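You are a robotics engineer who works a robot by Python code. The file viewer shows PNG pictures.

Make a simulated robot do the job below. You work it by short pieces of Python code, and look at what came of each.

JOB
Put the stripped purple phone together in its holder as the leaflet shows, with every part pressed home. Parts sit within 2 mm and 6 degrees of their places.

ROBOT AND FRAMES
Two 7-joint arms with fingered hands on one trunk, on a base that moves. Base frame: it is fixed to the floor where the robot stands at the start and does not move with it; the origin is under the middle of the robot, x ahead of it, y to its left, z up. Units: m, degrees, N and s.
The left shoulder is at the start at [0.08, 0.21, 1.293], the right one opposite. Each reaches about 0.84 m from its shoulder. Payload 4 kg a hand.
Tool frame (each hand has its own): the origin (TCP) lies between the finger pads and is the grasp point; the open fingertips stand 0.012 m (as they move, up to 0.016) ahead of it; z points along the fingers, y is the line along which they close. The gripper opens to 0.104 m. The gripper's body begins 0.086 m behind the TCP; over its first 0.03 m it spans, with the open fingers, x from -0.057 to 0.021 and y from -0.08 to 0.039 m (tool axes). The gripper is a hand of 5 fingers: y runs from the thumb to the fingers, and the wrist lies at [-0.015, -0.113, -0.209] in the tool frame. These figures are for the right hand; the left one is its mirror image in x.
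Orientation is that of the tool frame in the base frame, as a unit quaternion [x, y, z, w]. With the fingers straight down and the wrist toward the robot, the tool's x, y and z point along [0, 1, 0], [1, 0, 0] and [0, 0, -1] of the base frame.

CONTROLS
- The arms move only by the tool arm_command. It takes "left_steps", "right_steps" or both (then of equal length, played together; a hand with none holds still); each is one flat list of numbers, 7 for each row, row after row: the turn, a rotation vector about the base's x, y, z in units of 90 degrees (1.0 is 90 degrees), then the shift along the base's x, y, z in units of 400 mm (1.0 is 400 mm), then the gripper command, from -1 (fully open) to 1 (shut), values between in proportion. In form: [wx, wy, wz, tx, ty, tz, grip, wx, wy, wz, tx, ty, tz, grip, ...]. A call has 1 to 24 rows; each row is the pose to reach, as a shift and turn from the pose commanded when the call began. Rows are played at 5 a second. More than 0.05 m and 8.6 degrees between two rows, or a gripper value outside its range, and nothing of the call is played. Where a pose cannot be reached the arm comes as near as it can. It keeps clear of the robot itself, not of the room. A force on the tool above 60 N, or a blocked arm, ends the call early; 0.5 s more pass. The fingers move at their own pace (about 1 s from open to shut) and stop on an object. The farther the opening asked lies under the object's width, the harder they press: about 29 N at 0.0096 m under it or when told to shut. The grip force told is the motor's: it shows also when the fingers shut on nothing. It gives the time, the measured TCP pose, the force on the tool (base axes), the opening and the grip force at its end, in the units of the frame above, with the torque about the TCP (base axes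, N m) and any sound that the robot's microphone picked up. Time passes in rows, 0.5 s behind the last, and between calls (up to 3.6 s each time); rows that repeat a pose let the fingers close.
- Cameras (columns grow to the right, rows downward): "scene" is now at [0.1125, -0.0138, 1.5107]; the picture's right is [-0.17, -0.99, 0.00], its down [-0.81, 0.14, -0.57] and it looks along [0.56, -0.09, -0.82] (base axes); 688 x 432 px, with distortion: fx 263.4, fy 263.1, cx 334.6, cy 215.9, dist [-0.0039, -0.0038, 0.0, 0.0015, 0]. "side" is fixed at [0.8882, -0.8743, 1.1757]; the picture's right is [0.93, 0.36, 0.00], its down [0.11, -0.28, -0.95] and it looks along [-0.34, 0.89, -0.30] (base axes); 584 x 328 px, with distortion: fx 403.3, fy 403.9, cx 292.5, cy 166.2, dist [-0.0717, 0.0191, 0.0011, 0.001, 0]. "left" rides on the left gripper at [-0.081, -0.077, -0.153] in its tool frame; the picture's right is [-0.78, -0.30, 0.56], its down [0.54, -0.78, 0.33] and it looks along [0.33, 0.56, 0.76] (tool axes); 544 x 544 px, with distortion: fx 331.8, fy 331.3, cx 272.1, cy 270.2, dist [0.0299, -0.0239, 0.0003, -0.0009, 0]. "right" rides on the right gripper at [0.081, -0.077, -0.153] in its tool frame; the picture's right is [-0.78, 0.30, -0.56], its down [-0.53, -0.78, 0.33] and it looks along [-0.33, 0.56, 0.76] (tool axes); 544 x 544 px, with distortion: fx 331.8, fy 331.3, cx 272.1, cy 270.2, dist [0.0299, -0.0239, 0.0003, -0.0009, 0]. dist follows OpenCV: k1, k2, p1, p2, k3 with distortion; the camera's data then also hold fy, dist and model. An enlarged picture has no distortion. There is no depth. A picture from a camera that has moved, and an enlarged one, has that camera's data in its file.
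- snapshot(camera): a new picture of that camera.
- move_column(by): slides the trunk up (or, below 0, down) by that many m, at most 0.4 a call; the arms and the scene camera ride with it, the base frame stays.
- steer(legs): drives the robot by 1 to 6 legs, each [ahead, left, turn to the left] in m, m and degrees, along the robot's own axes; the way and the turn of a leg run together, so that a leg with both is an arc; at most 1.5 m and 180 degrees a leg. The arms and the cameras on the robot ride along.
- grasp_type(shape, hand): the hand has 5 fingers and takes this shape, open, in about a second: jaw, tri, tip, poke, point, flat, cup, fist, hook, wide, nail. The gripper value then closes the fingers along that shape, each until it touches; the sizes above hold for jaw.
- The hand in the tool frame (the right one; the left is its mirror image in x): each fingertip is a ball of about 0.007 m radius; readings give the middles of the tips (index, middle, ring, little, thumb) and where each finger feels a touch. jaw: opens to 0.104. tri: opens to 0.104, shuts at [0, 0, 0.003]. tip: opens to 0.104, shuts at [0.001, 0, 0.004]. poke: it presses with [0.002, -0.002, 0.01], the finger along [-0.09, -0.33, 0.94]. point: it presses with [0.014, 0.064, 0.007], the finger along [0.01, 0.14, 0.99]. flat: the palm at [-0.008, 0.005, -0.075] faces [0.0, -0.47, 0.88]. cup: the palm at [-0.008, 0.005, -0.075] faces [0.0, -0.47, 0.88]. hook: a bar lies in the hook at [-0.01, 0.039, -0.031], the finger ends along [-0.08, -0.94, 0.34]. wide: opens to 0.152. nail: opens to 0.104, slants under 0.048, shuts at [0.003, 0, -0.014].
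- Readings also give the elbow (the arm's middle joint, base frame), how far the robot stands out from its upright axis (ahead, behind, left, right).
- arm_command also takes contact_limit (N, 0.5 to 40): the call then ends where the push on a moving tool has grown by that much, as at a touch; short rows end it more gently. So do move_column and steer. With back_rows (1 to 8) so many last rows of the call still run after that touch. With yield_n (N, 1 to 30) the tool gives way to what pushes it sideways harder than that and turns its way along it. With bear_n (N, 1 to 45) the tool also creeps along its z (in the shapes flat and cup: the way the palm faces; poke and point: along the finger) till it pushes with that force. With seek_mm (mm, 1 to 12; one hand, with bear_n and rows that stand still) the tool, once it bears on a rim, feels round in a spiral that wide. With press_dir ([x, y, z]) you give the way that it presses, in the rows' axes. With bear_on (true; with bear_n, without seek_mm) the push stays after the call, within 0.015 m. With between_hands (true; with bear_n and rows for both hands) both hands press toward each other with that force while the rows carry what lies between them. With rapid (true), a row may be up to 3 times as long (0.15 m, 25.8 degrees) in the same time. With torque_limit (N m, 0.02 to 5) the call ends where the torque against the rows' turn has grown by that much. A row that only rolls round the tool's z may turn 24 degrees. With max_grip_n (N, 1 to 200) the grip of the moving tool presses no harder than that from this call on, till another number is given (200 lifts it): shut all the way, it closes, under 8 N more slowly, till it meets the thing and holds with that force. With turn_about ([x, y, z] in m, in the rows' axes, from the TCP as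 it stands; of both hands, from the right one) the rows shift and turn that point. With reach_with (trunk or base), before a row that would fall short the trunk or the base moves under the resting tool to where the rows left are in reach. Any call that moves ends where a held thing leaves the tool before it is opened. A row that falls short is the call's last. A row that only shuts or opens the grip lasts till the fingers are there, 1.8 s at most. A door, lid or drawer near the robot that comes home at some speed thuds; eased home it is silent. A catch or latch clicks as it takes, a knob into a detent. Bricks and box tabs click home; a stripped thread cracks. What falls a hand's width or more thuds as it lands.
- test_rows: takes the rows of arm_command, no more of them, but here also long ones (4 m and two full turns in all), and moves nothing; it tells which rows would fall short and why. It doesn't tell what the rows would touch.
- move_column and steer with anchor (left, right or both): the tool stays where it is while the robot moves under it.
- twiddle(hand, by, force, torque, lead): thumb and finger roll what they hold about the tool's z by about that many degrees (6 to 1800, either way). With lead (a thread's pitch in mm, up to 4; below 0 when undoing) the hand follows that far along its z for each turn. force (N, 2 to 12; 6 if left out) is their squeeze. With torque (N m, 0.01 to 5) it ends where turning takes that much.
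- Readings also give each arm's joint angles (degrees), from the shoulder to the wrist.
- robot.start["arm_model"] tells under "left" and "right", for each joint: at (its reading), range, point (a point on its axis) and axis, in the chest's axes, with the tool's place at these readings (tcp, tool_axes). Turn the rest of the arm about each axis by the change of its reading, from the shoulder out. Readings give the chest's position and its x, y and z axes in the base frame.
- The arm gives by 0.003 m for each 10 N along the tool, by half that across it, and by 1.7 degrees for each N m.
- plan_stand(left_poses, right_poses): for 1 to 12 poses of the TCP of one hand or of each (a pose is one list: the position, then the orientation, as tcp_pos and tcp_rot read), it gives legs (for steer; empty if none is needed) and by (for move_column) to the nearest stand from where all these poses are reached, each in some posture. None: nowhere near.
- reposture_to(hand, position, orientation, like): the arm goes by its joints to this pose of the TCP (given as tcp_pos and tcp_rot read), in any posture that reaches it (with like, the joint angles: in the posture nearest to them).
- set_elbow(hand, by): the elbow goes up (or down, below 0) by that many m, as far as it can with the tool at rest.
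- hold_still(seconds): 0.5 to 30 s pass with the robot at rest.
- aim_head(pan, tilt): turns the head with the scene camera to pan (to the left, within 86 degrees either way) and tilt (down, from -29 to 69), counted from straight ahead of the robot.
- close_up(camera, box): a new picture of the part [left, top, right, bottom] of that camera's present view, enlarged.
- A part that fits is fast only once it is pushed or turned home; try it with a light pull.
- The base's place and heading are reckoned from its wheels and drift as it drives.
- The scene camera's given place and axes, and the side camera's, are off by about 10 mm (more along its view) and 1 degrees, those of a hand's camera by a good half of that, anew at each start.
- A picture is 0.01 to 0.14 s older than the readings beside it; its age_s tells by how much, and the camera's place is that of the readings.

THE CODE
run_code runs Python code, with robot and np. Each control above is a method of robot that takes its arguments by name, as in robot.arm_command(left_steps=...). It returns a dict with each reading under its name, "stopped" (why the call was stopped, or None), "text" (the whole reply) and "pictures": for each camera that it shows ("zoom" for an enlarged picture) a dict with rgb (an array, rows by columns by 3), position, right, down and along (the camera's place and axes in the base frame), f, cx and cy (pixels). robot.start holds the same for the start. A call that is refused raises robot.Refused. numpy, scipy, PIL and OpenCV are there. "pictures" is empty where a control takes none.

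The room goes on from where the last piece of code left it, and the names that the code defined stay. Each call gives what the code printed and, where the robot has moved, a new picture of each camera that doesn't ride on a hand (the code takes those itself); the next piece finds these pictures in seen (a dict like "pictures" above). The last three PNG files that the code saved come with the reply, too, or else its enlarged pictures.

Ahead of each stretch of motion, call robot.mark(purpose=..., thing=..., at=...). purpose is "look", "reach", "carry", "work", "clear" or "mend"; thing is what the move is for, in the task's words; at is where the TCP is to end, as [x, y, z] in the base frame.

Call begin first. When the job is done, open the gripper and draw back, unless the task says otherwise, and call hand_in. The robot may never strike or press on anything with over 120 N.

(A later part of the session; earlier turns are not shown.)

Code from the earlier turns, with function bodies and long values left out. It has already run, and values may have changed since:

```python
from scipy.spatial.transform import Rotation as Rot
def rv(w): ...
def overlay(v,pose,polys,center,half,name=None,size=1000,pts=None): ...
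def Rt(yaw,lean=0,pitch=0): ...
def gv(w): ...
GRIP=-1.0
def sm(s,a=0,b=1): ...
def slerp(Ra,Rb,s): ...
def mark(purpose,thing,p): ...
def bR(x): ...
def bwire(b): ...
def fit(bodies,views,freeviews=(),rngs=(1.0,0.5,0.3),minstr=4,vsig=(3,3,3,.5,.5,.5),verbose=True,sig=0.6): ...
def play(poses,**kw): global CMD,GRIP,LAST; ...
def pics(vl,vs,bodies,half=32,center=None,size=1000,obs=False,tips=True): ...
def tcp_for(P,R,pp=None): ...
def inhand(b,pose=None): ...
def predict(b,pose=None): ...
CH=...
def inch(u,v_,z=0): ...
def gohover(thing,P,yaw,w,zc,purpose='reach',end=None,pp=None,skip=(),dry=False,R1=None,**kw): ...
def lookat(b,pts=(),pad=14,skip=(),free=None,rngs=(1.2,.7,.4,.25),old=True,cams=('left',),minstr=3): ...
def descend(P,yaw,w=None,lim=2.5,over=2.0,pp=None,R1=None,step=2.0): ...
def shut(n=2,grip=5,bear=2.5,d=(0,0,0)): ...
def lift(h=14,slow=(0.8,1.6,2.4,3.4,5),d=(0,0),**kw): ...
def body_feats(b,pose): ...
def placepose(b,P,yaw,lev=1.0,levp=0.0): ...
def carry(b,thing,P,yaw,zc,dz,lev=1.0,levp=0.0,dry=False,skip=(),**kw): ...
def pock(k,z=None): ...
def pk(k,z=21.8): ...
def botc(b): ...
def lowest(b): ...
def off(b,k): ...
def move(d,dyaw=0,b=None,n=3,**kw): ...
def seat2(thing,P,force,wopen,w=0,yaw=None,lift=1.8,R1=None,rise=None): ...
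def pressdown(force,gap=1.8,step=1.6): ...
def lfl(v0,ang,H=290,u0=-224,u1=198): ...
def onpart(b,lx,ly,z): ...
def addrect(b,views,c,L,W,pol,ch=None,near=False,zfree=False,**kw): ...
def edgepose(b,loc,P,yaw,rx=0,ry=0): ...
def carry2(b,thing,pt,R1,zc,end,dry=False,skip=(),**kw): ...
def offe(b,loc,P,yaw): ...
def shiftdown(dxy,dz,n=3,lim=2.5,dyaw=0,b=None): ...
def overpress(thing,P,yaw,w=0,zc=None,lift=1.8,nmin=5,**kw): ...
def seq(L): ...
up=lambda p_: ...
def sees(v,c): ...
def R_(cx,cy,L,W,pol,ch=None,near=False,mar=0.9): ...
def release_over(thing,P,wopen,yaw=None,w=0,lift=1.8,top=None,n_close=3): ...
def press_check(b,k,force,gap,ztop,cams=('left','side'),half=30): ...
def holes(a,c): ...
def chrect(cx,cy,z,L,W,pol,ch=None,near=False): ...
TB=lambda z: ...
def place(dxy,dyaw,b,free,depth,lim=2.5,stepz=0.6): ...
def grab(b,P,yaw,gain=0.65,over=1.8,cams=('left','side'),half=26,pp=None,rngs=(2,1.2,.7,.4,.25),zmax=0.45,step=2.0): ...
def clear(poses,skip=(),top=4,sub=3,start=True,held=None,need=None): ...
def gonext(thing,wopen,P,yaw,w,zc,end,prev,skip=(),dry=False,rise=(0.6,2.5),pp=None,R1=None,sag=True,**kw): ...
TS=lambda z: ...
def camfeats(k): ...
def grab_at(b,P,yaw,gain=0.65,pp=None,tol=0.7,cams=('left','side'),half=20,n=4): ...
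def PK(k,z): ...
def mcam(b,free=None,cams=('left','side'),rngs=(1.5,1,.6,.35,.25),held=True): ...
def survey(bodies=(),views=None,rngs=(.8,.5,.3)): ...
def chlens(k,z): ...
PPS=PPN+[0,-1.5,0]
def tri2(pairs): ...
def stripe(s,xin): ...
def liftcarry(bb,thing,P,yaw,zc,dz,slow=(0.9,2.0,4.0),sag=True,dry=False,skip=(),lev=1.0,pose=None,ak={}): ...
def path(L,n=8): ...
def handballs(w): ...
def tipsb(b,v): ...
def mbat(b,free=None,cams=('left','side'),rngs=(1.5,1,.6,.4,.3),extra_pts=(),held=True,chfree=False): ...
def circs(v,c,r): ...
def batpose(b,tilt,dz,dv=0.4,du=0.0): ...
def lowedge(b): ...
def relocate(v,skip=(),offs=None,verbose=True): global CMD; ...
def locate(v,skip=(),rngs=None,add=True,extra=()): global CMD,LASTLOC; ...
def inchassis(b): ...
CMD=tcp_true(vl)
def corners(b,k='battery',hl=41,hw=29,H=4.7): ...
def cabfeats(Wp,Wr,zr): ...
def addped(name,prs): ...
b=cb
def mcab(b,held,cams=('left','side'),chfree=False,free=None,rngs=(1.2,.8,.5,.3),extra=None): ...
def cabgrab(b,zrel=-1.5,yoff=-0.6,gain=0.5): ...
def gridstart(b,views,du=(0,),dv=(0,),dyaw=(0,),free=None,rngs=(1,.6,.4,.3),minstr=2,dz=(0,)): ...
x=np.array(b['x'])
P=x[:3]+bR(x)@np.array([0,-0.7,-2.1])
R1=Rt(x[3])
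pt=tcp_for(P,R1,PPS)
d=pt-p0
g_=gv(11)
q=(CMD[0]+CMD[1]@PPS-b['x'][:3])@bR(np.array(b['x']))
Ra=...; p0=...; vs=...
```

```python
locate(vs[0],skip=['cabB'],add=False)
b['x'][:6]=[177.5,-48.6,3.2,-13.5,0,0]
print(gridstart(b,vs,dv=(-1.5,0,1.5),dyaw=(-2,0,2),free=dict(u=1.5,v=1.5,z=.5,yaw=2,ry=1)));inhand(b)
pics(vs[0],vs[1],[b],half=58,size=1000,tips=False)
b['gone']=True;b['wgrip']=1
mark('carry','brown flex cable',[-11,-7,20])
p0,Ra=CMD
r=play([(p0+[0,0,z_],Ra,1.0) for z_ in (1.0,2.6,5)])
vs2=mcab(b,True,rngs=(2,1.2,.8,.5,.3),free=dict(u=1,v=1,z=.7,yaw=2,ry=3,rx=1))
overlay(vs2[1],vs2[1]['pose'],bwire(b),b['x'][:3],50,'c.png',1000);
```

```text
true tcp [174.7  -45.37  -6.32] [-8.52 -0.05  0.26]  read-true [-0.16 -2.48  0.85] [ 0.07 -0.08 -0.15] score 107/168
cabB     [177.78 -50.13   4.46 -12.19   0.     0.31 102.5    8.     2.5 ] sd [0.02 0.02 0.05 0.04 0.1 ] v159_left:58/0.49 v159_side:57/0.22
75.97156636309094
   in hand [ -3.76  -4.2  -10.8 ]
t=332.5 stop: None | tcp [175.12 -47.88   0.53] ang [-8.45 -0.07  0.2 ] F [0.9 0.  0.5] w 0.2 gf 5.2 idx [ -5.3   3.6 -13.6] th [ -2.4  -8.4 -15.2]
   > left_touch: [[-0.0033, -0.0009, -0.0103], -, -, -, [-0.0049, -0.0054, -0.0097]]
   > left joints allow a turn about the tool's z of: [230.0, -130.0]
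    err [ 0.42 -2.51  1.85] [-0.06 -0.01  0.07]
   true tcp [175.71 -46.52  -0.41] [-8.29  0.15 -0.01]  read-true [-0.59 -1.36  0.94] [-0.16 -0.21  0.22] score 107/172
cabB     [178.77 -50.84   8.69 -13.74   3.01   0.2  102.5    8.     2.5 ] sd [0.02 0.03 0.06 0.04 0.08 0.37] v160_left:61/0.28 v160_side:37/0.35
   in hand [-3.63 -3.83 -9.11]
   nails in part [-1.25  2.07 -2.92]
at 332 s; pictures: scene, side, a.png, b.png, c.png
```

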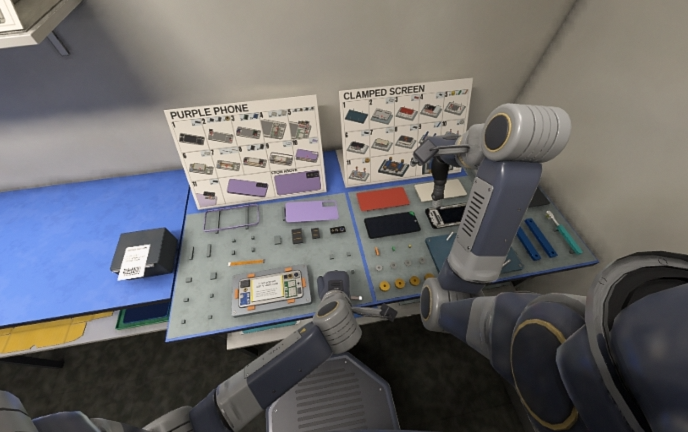

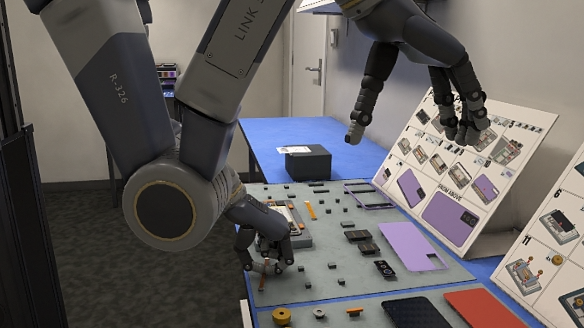

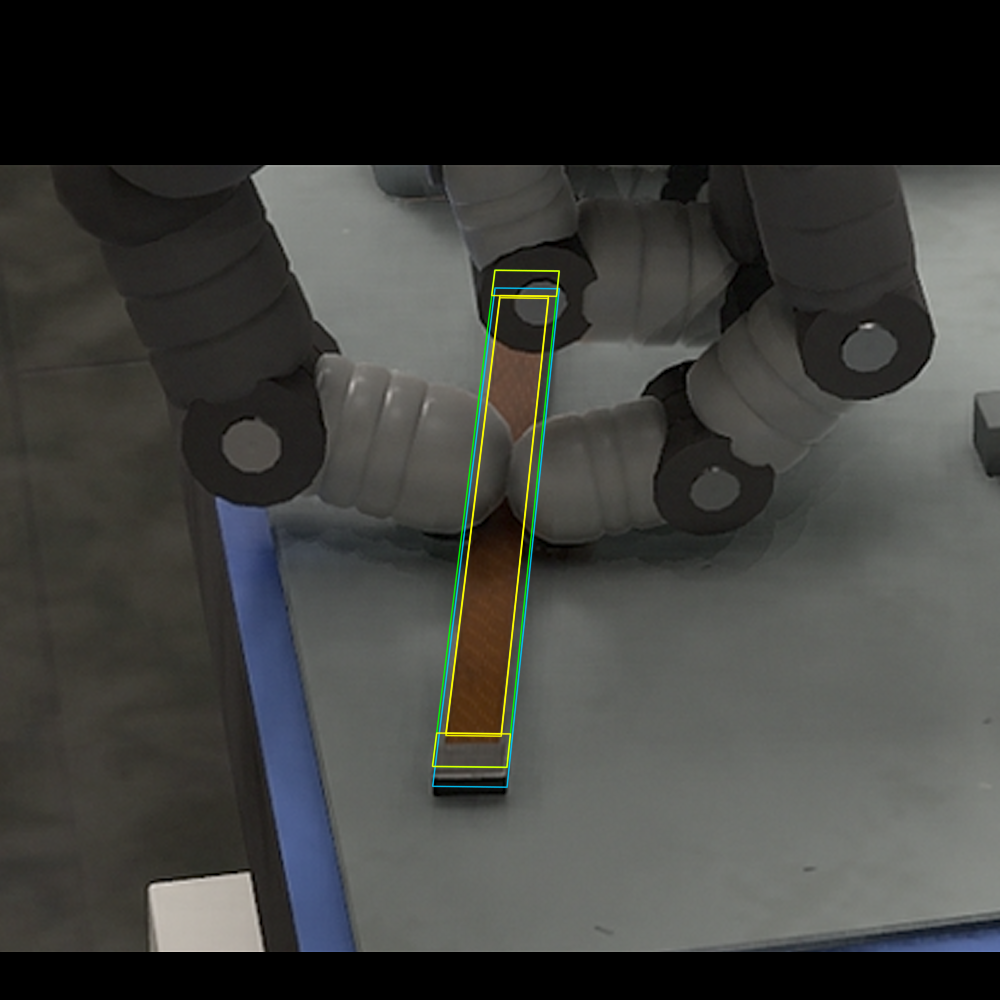

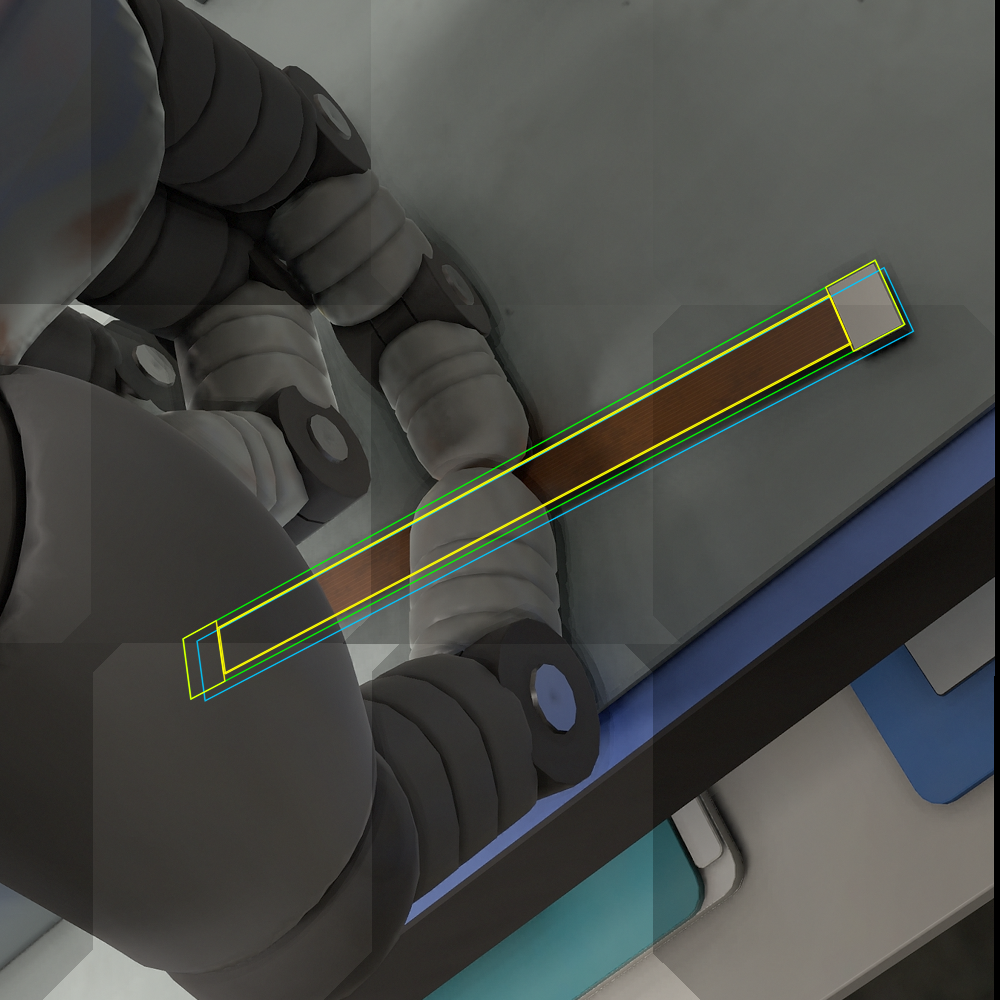

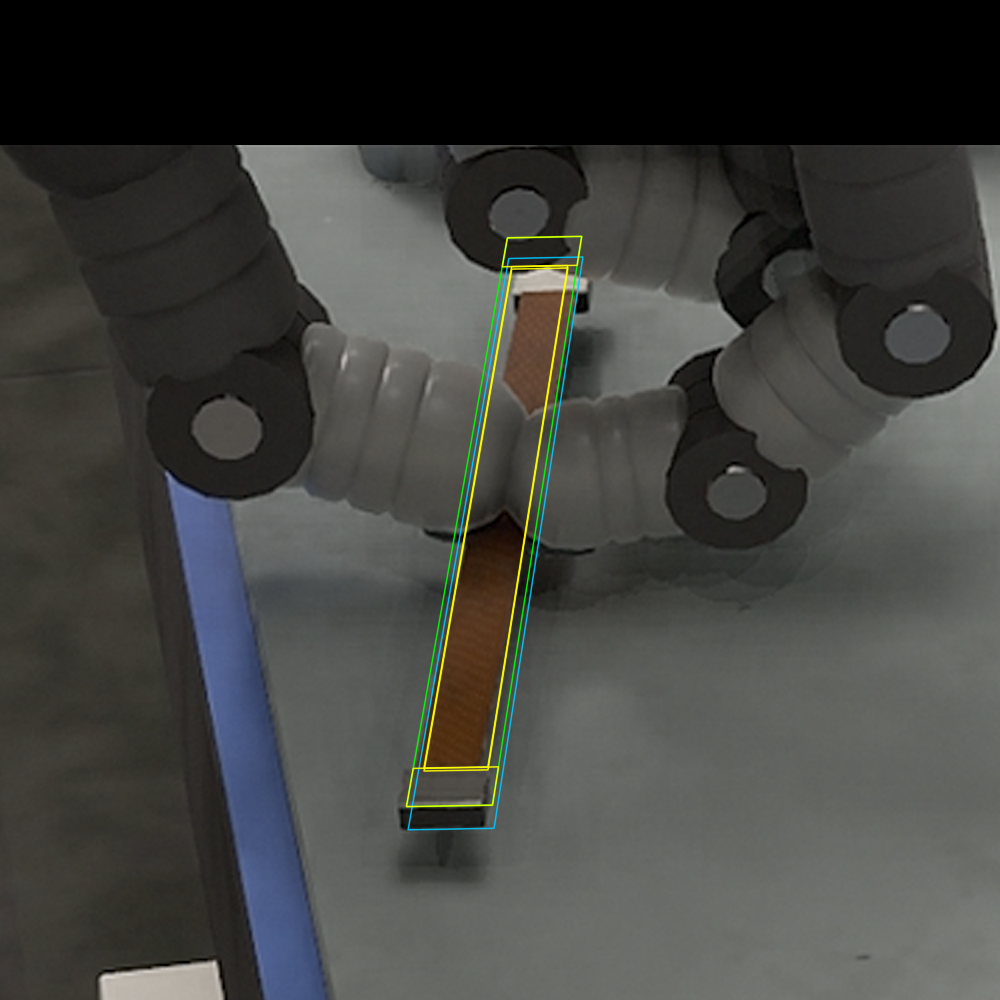

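```python
vs=vs2;best=None;x0=list(b['x'])
for ry in (-3,-2,-1,0):
    for dz in (-2,-1,0):
        for dy_ in (-1,0):
            b['x']=list(x0);b['x'][5]=ry;b['x'][4]=0;b['x'][2]+=dz;b['x'][3]+=dy_;b['free']=dict(u=1.5,v=1.5,z=1,yaw=2,ry=2,rx=2)
            s=fit([b],vs,rngs=(1,.6,.4,.3),minstr=2,verbose=False);sc=np.sum(np.exp(-(s.fun[:-6]/0.7)**2))
            if best is None or sc>best[0]: best=(sc,list(b['x']))
b['x']=best[1];fit([b],vs,rngs=(.4,.3),minstr=2);inhand(b);print(best[0])
pics(vs[0],vs[1],[b],half=56,size=1300,tips=False)
```

```text
cabB     [179.54 -50.78   8.13 -14.66   4.4   -2.22 102.5    8.     2.5 ] sd [0.02 0.02 0.03 0.03 0.05 0.37] v160_left:61/0.20 v160_side:84/0.15
   in hand [-4.38 -3.66 -8.55]
119.52092801625014
at 332 s; pictures: a.png, b.png
```

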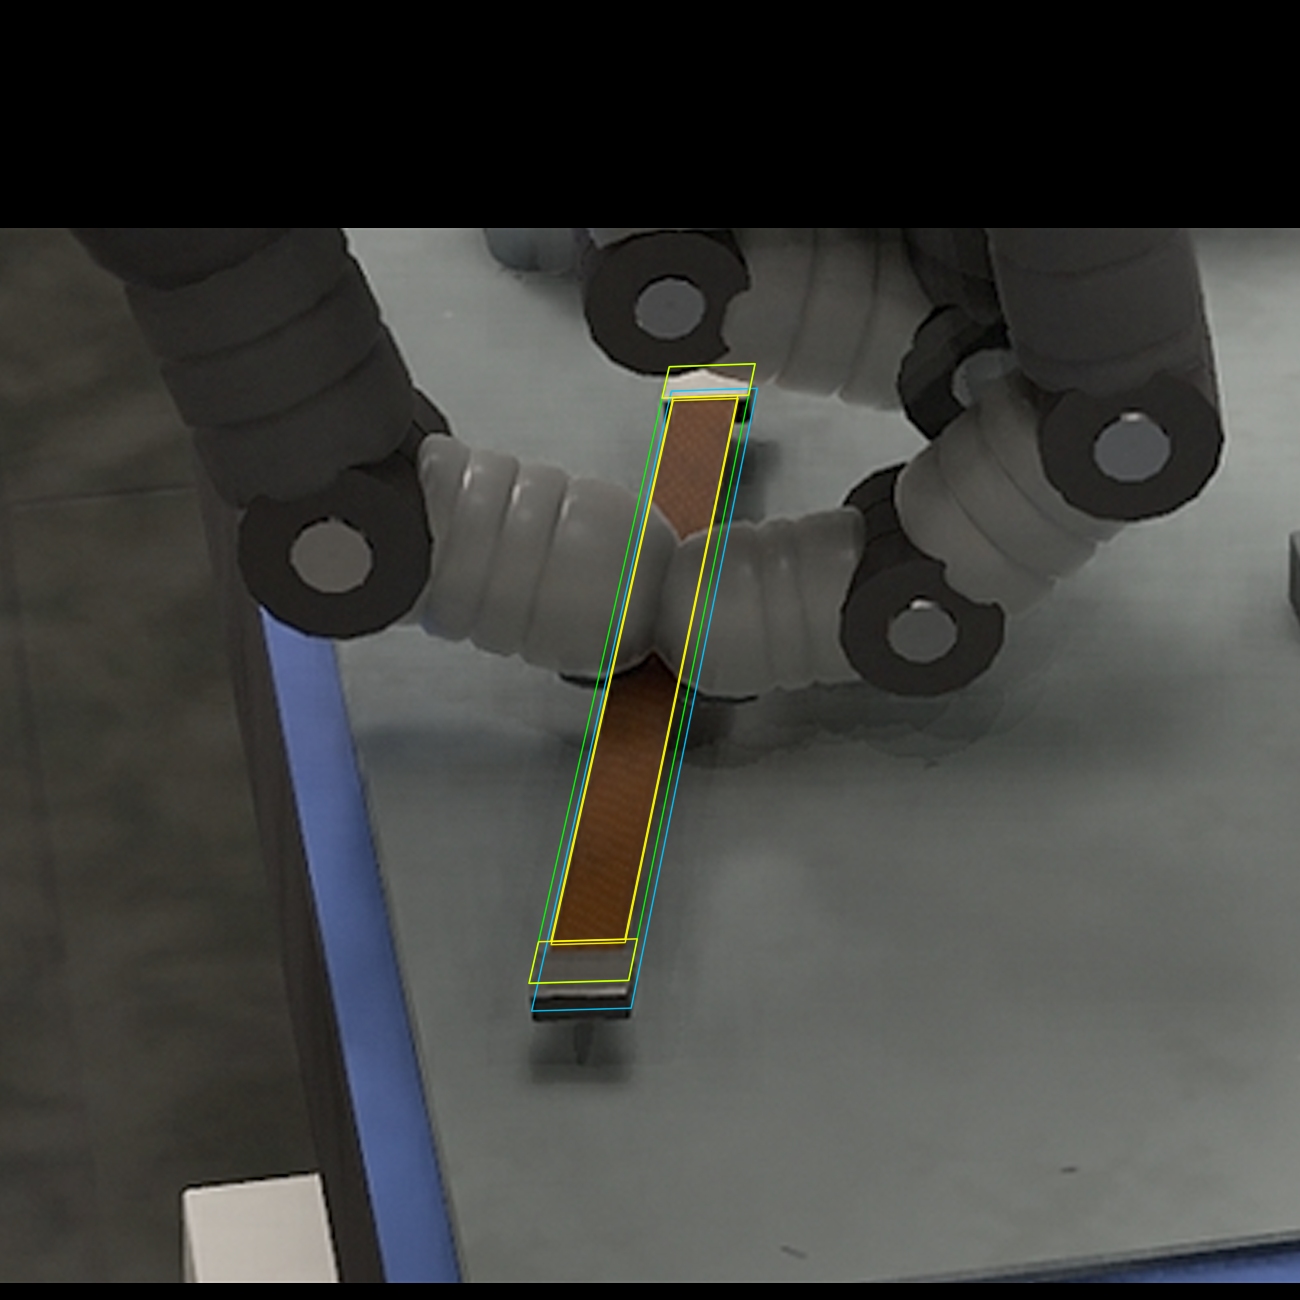

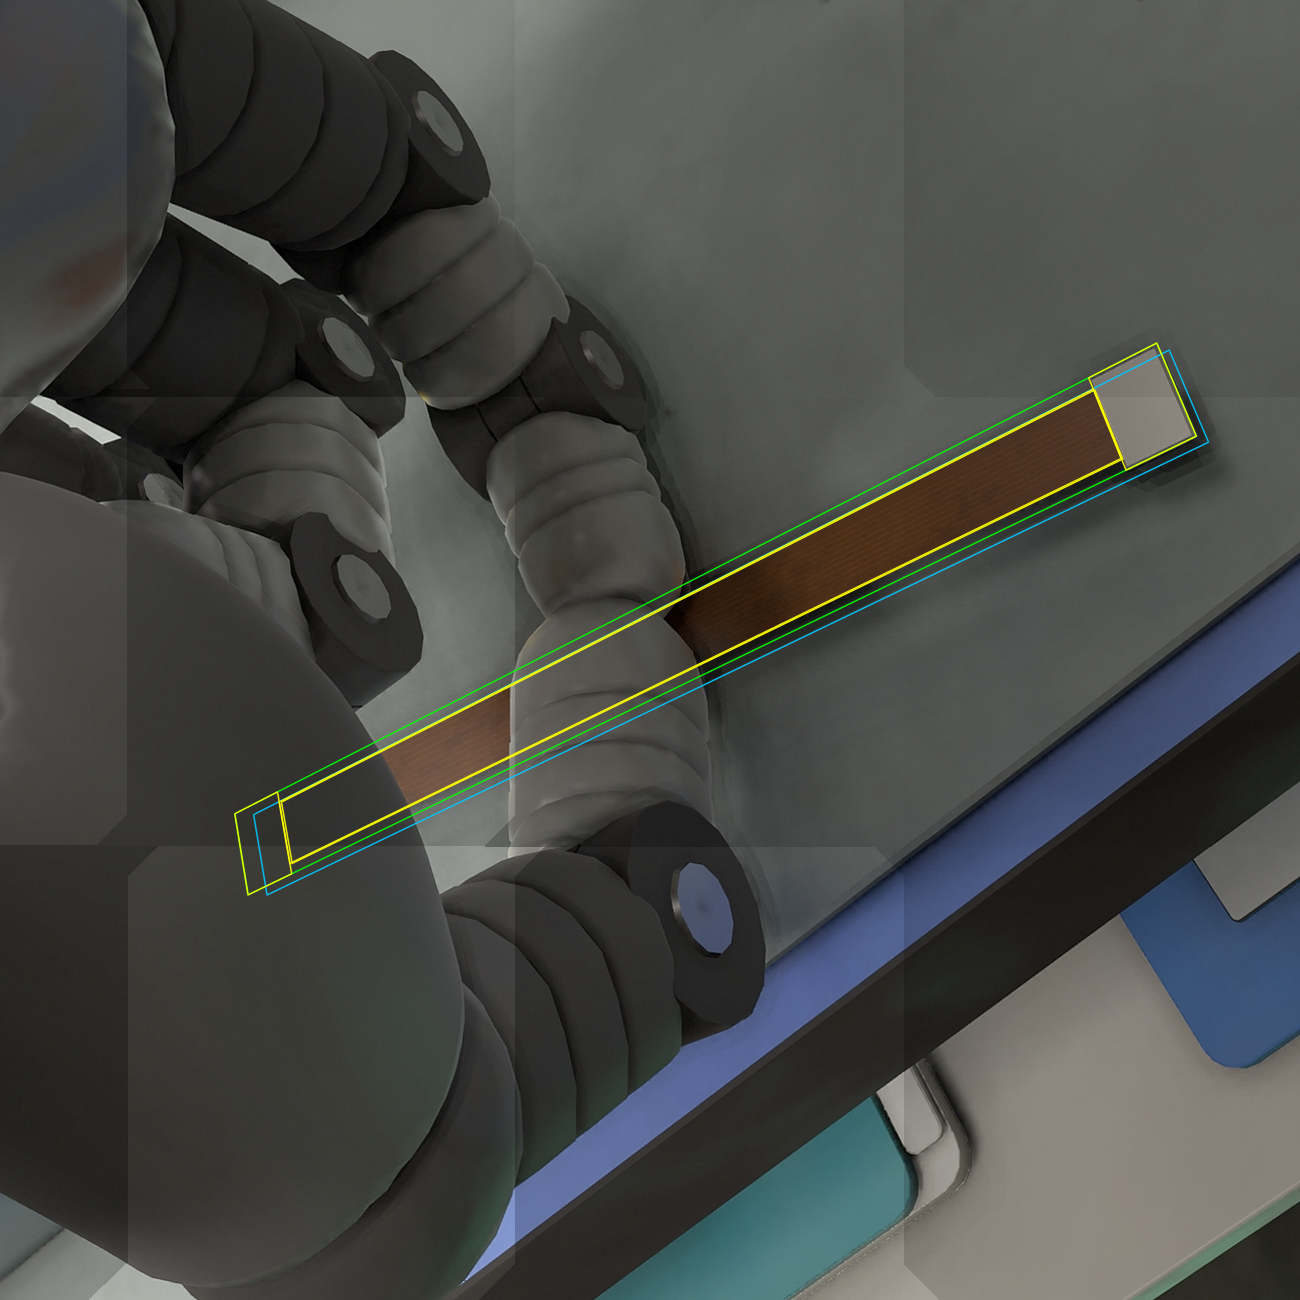

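```python
b['x'][5]=-1.8;inhand(b)
vsd,vsc=survey([])
def cabt(v_): 
    c=inch(-8.75,v_,25.2);return [c[0],c[1],25.2,CH['x'][3]]
b['pts']=np.array([[a,c,-2.5 if abs(a)>45 else -0.6] for a in np.linspace(-51,51,18) for c in(-3.5,3.5)])
T_=cabt(-9)
r=liftcarry(b,'brown flex cable',[T_[0],T_[1],26.6],T_[3],40,5.5,slow=(),sag=False,lev=1.0,ak=dict(a=.15,b=.9,up=.3,dn=.75,nmin=10))
pts=[inch(u_,v_,22) for u_ in(-70,85) for v_ in(-42,42)]
def plugs(b,v_):
    x=np.array(b['x']);E=x[:3]+np.array([[-48.25,0,-2.5],[48.25,0,-2.5]])@bR(x).T;T=np.array([inch(-57,v_,22.7),inch(39.5,v_,22.7)]);e=E-T
    print('   plug bottoms off their connectors: sub',np.round(e[0],2),' main',np.round(e[1],2));return e
vs=mcab(b,True,chfree=True,rngs=(2,1.2,.8,.5,.3),free=dict(u=1,v=1,z=.7,yaw=2,ry=2,rx=2));e=plugs(b,-9)
pics(vs[0],vs[1],[b],half=56,size=1300,tips=False)
```

```text
in hand [-4.38 -3.66 -8.55]
view v162_scene [-1.18 -0.89 -0.02 -0.05 -0.   -0.04] sd [0.42 0.47 0.3  0.04 0.03 0.02] inl 930/971 med 0.21
chassis  [  0.5   -0.1   21.85  -0.1    0.     0.   160.6   72.6    0.  ] sd [0.03 0.02 0.02] v161_side:159/0.14 v162_scene:518/0.09
view v162_scene [ 0.72 -0.69 -0.25  0.05  0.06 -0.03] sd [0.47 0.5  0.32 0.04 0.04 0.02] inl 955/971 med 0.18
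  to [-13.39  -5.98  23.74] [6.4 2.4 0. ]
  clear: batP 4.9(idx@9.0), shBP 5.8(part@9.0), shSP 6.1(part@9.0), mainP 6.3(part@9.0), chassis 7.1(part@9.0), subP 7.5(part@9.0)  n=10
t=335.0 stop: None | tcp [-14.41  -5.51  22.84] ang [6.19 2.   0.35] F [0.2 1.  0.1] w 0.2 gf 5.3 idx [ -5.3   3.6 -13.6] th [ -3.8  -7.8 -16.7]
   > left joints allow a turn about the tool's z of: [130.0, -80.0]
    err [-1.02  0.47 -0.91] [ 0.39 -0.38 -0.24]
   true tcp [-14.61  -5.67  22.97] [6.36 2.18 0.32]  read-true [ 0.21  0.15 -0.14] [-0.17 -0.17  0.02] score 350/669
   chassis [ 0.27 -0.09 21.85 -0.11]
cabB     [-10.73  -8.49  30.73   0.85   2.85   0.45 102.5    8.     2.5 ] sd [0.05 0.09 0.08 0.09 0.08 1.51] v163_left:3/2.50 v163_side:23/0.24
   in hand [-3.45 -3.21 -7.88]
   nails in part [-1.05  1.55 -1.62]
   plug bottoms off their connectors: sub [-2.24 -0.12  5.92]  main [-2.26  1.53  5.16]
at 335 s; pictures: scene, side, a.png, b.png
```

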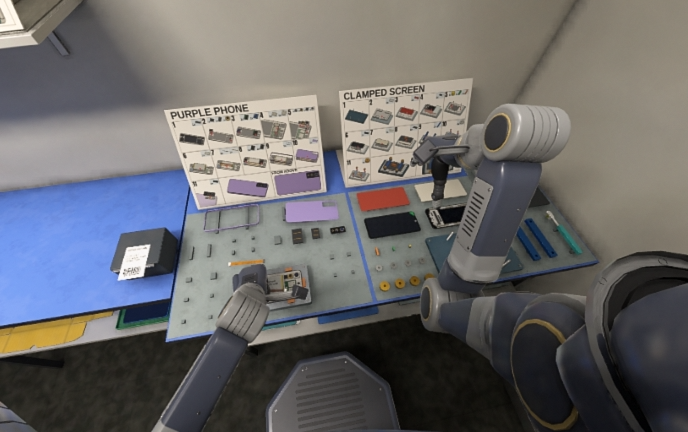

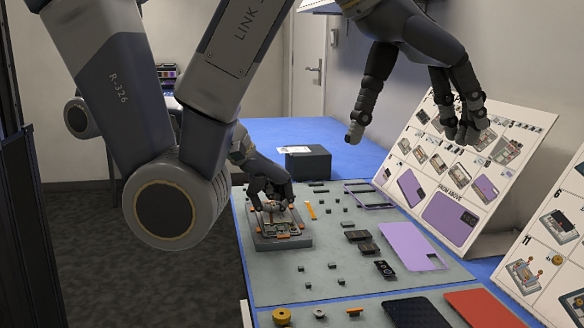

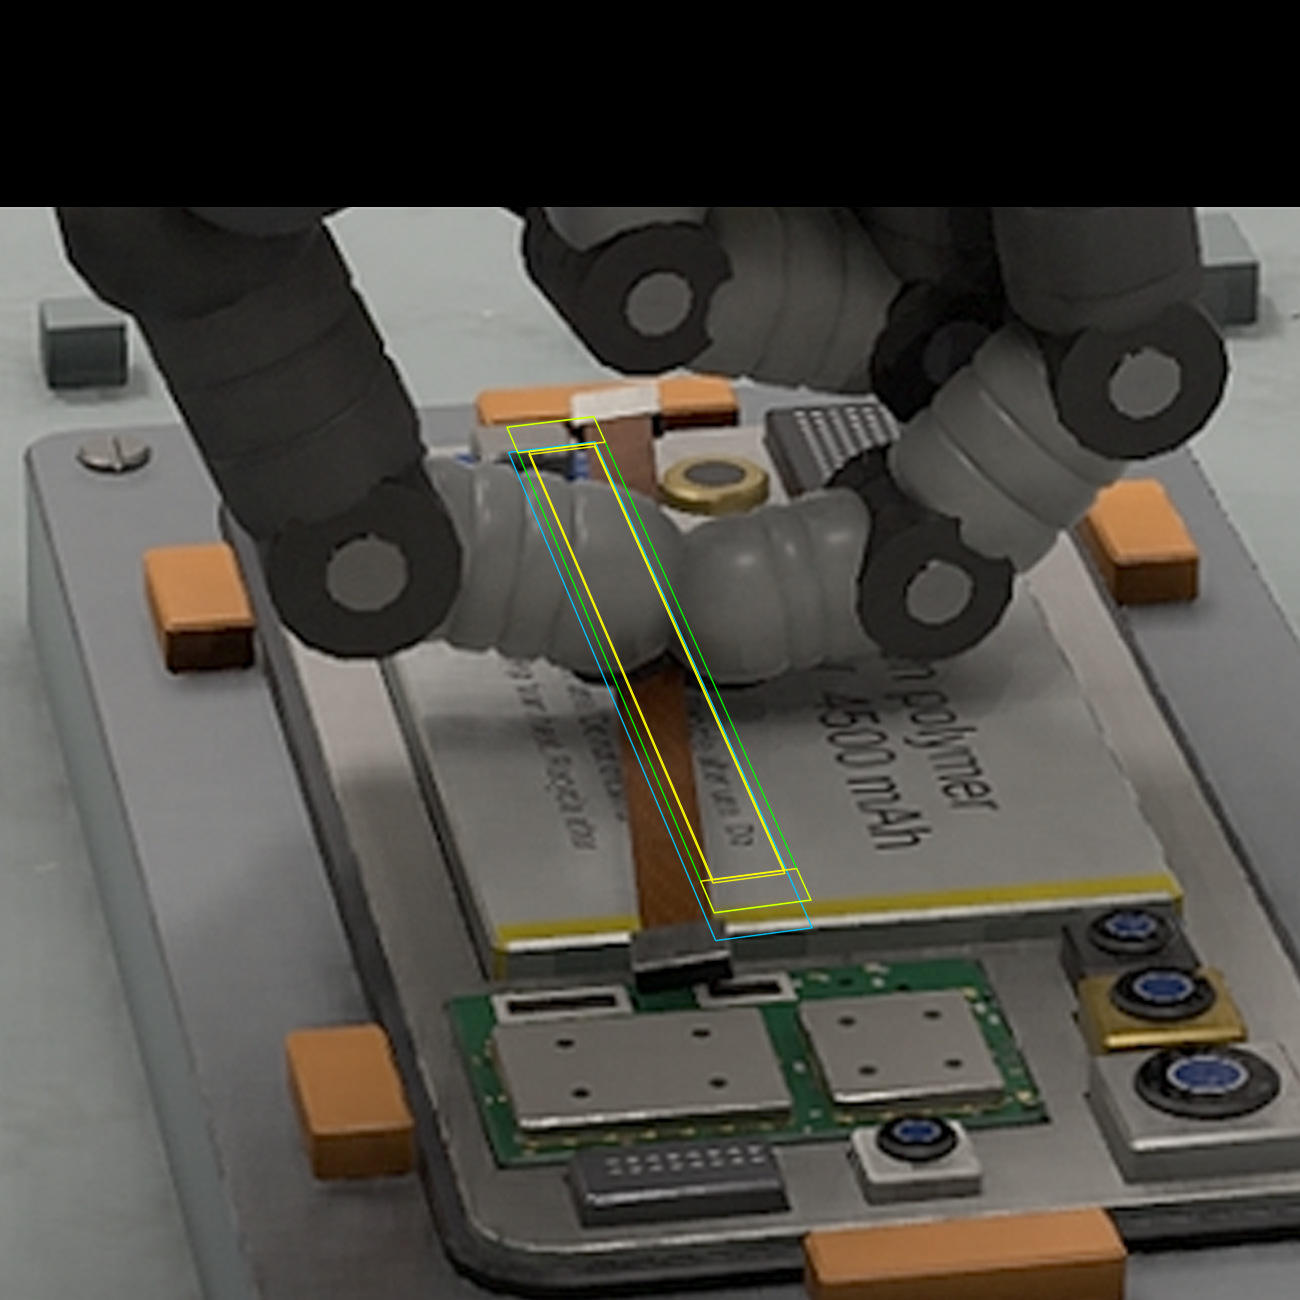

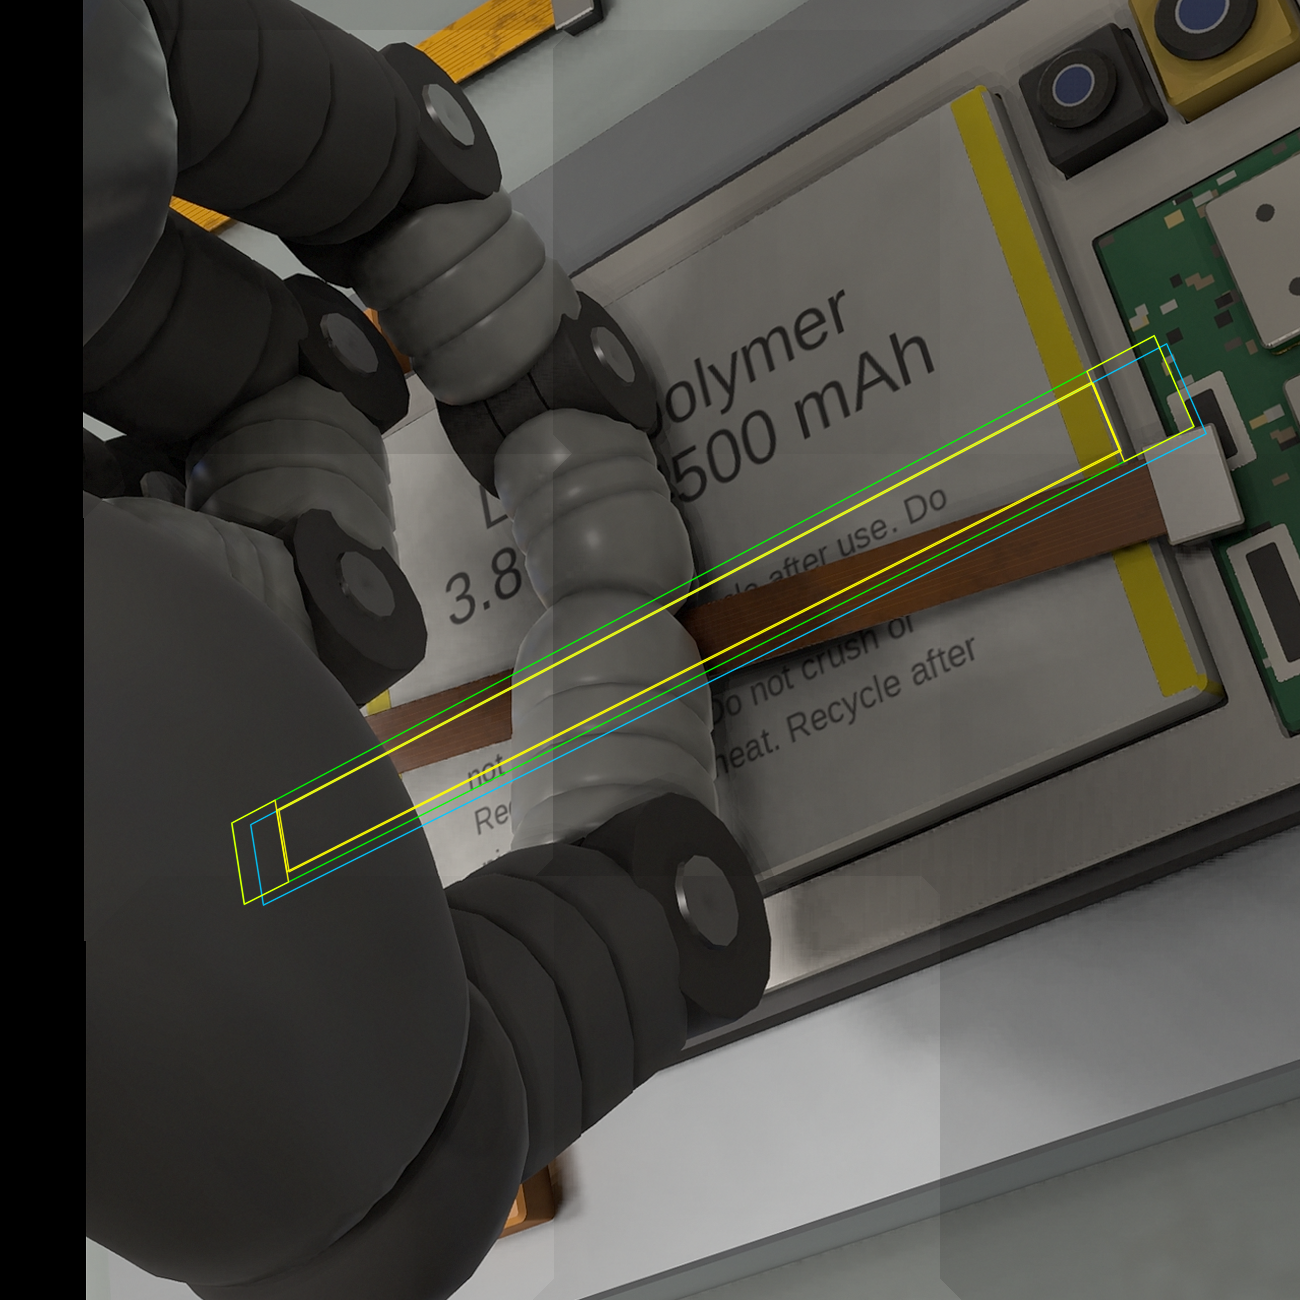

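```python
def cabsearch(b,vs,yaws=(0,),rys=(0,),dzs=(0,),dus=(0,),dvs=(0,)):
    best=None;x0=list(b['x'])
    for ry in rys:
     for dz in dzs:
      for dy_ in yaws:
       for du in dus:
        for dv in dvs:
            b['x']=list(x0);b['x'][5]+=ry;b['x'][2]+=dz;b['x'][3]+=dy_;b['x'][0]+=du;b['x'][1]+=dv;b['free']=dict(u=1.5,v=1.5,z=1,yaw=2,ry=2,rx=3)
            try: s=fit([b],vs,rngs=(1.2,.7,.4,.3),minstr=2,verbose=False)
            except Exception: continue
            sc=np.sum(np.exp(-(s.fun[:-6]/0.7)**2))
            if best is None or sc>best[0]: best=(sc,list(b['x']))
    b['x']=best[1];fit([b],vs,rngs=(.4,.3),minstr=2);print('   score %.0f'%best[0])
b['x'][:6]=[-9.5,-8.7,31,-7,3,2]
cabsearch(b,vs,yaws=(-1.2,0,1.2),rys=(-1.2,0,1.2),dus=(-1,1));inhand(b);e=plugs(b,-9)
pics(vs[0],vs[1],[b],half=56,size=1300,tips=False)
```

```text
cabB     [-10.11  -9.03  30.18  -6.85   9.43   4.86 102.5    8.     2.5 ] sd [0.02 0.02 0.05 0.05 0.05 0.6 ] v163_left:77/0.31 v163_side:101/0.19
   score 126
   in hand [-4.02 -3.82 -7.35]
   plug bottoms off their connectors: sub [-1.34  5.45  9.05]  main [-2.21 -4.5   0.99]
at 335 s; pictures: a.png, b.png
```

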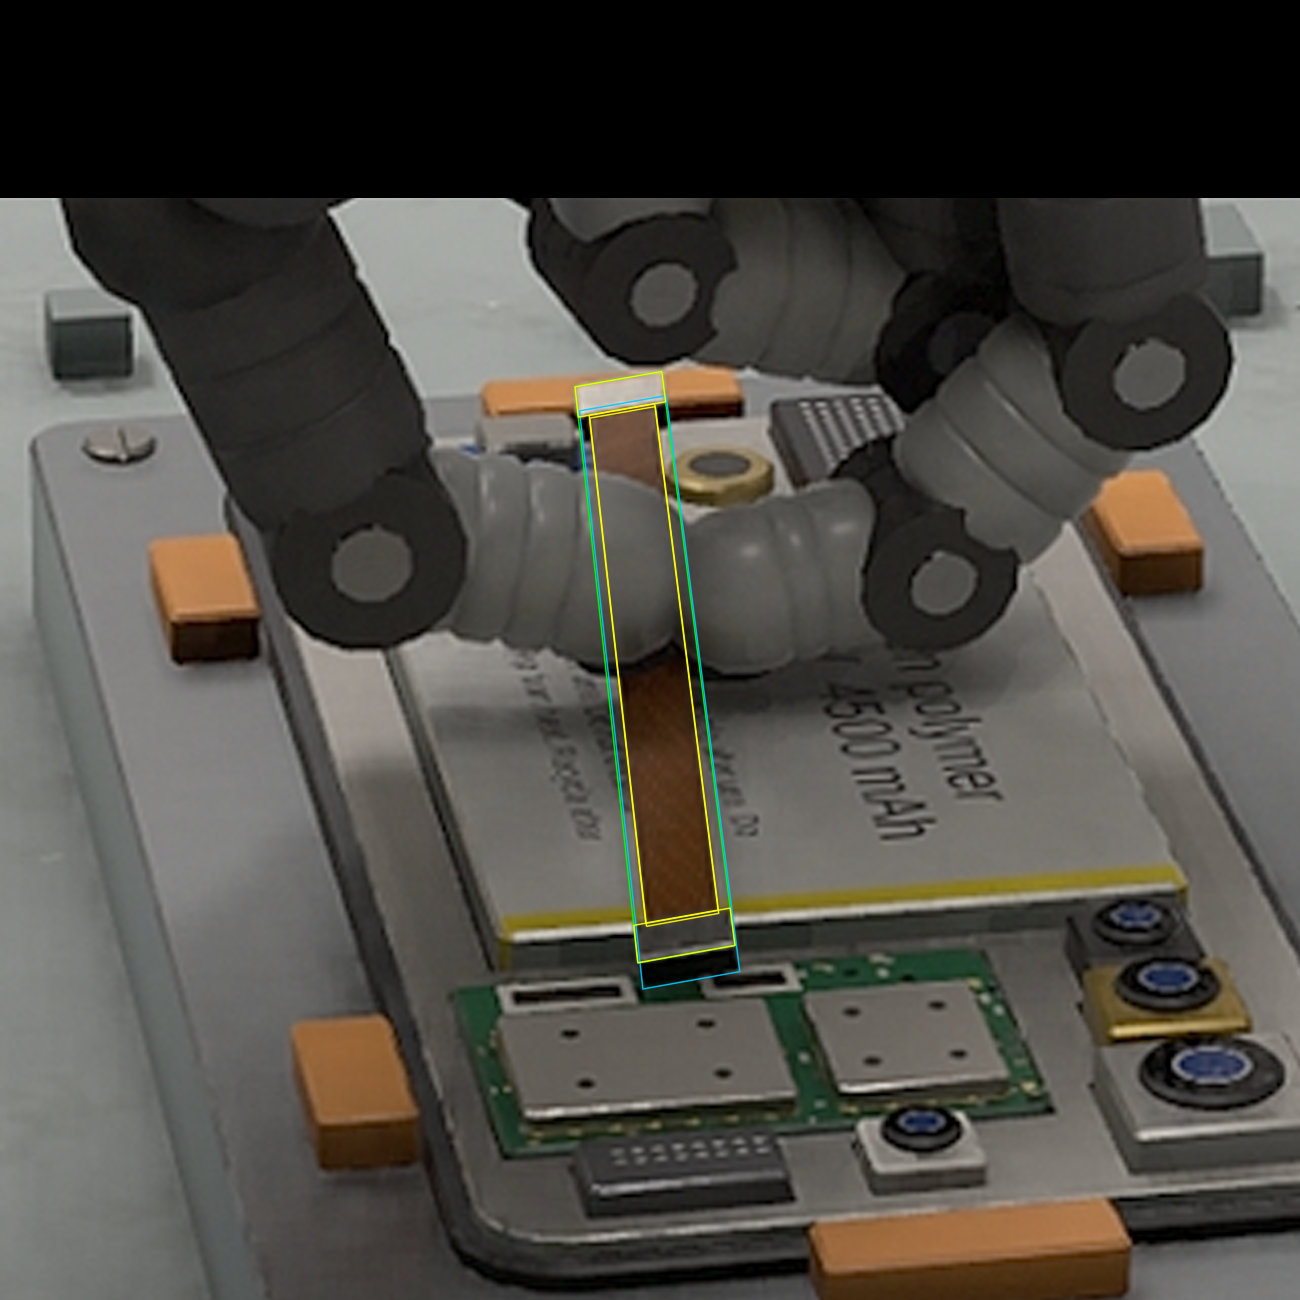

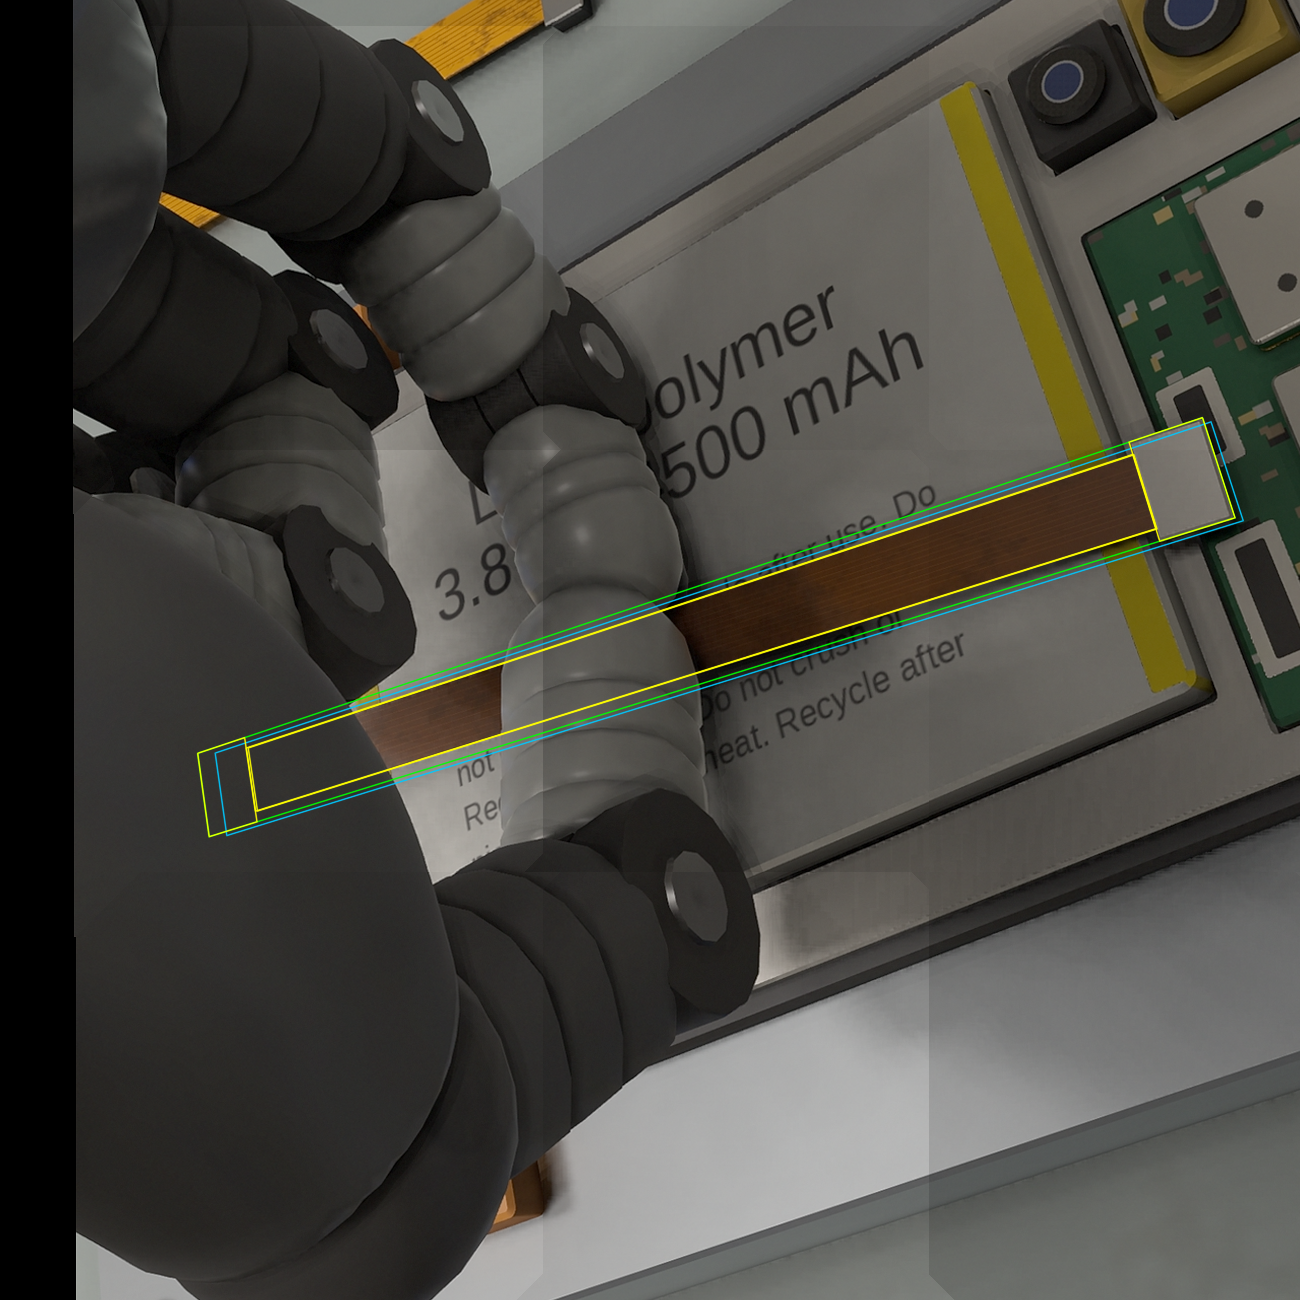

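```python
def cabpose(b,v_,ztop,keep_ry=0.0,gain=1.0,gr=1.0):
    T_=cabt(v_);x=np.array(b['x']);p0,Ra=CMD;c=x[:3];e=plugs(b,v_)
    Q=rv([0,0,(T_[3]-x[3])*gr])@rv(bR(x)[:,1]*[1,1,0]*-(x[5]-keep_ry)*gr)
    d=np.r_[-e.mean(0)[:2]*gain,ztop-c[2]];return c,Q,d
def cabmove(b,c,Q,d,n=4,lim=2.5):
    p0,Ra=CMD;rvec=Rot.from_matrix(Q).as_rotvec(degrees=True);print('  cmd',np.round(d,2),np.round(rvec,2));ps_=[]
    for i in range(1,n+1):
        s=sm(i/n);s2=min(1,1.35*i/n);Qi=rv(rvec*[s2,s2,s]);ps_.append((c+Qi@(p0-c)+np.r_[d[:2]*s,d[2]*s*s],Qi@Ra,GRIP))
    return play(ps_,contact_limit=lim)
c,Q,d=cabpose(b,-9,29.2,keep_ry=0.8,gain=0.75)
r=cabmove(b,c,Q,d,n=6)
vs=mcab(b,True,chfree=True,rngs=(2,1.2,.8,.5,.3),free=dict(u=1,v=1,z=.7,yaw=2,ry=2,rx=2))
predict(b);cabsearch(b,vs,yaws=(-2,0,2),rys=(-2,0,2));inhand(b);e=plugs(b,-9)
pics(vs[0],vs[1],[b],half=56,size=1300,tips=False)
```

```text
plug bottoms off their connectors: sub [-1.34  5.45  9.05]  main [-2.21 -4.5   0.99]
  cmd [ 1.33 -0.36 -0.98] [-0.24 -4.    6.74]
t=336.4 stop: None | tcp [-12.38  -8.07  22.64] ang [12.92 -1.98 -0.8 ] F [-0.1  0.2  0.8] w 0.2 gf 5.3 idx [ -5.3   3.6 -13.6] th [ -3.8  -7.8 -16.7]
   > left joints allow a turn about the tool's z of: [130.0, -70.0]
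    err [ 0.93 -1.47  0.95] [-0.15 -0.21 -0.14]
   true tcp [-11.76  -7.39  22.75] [12.95 -1.68 -0.86]  read-true [-0.63 -0.68 -0.11] [-0.03 -0.3   0.06] score 332/613
   chassis [ 0.26 -0.09 21.85 -0.12]
cabB     [ -7.27 -10.11  30.12   0.27   8.44   0.86 102.5    8.     2.5 ] sd [0.02 0.02 0.05 0.02 0.05 0.56] v164_left:81/0.26 v164_side:93/0.19
   in hand [-3.99 -3.76 -7.2 ]
   nails in part [-1.8   1.73 -1.27]
cabB     [ -7.27 -10.11  30.12   0.28   8.34   0.86 102.5    8.     2.5 ] sd [0.02 0.02 0.05 0.02 0.05 0.57] v164_left:80/0.25 v164_side:93/0.20
   score 120
   in hand [-3.99 -3.76 -7.2 ]
   plug bottoms off their connectors: sub [ 1.2  -1.11  5.67]  main [ 1.19 -0.23  4.23]
at 336 s; pictures: scene, side, a.png, b.png
```

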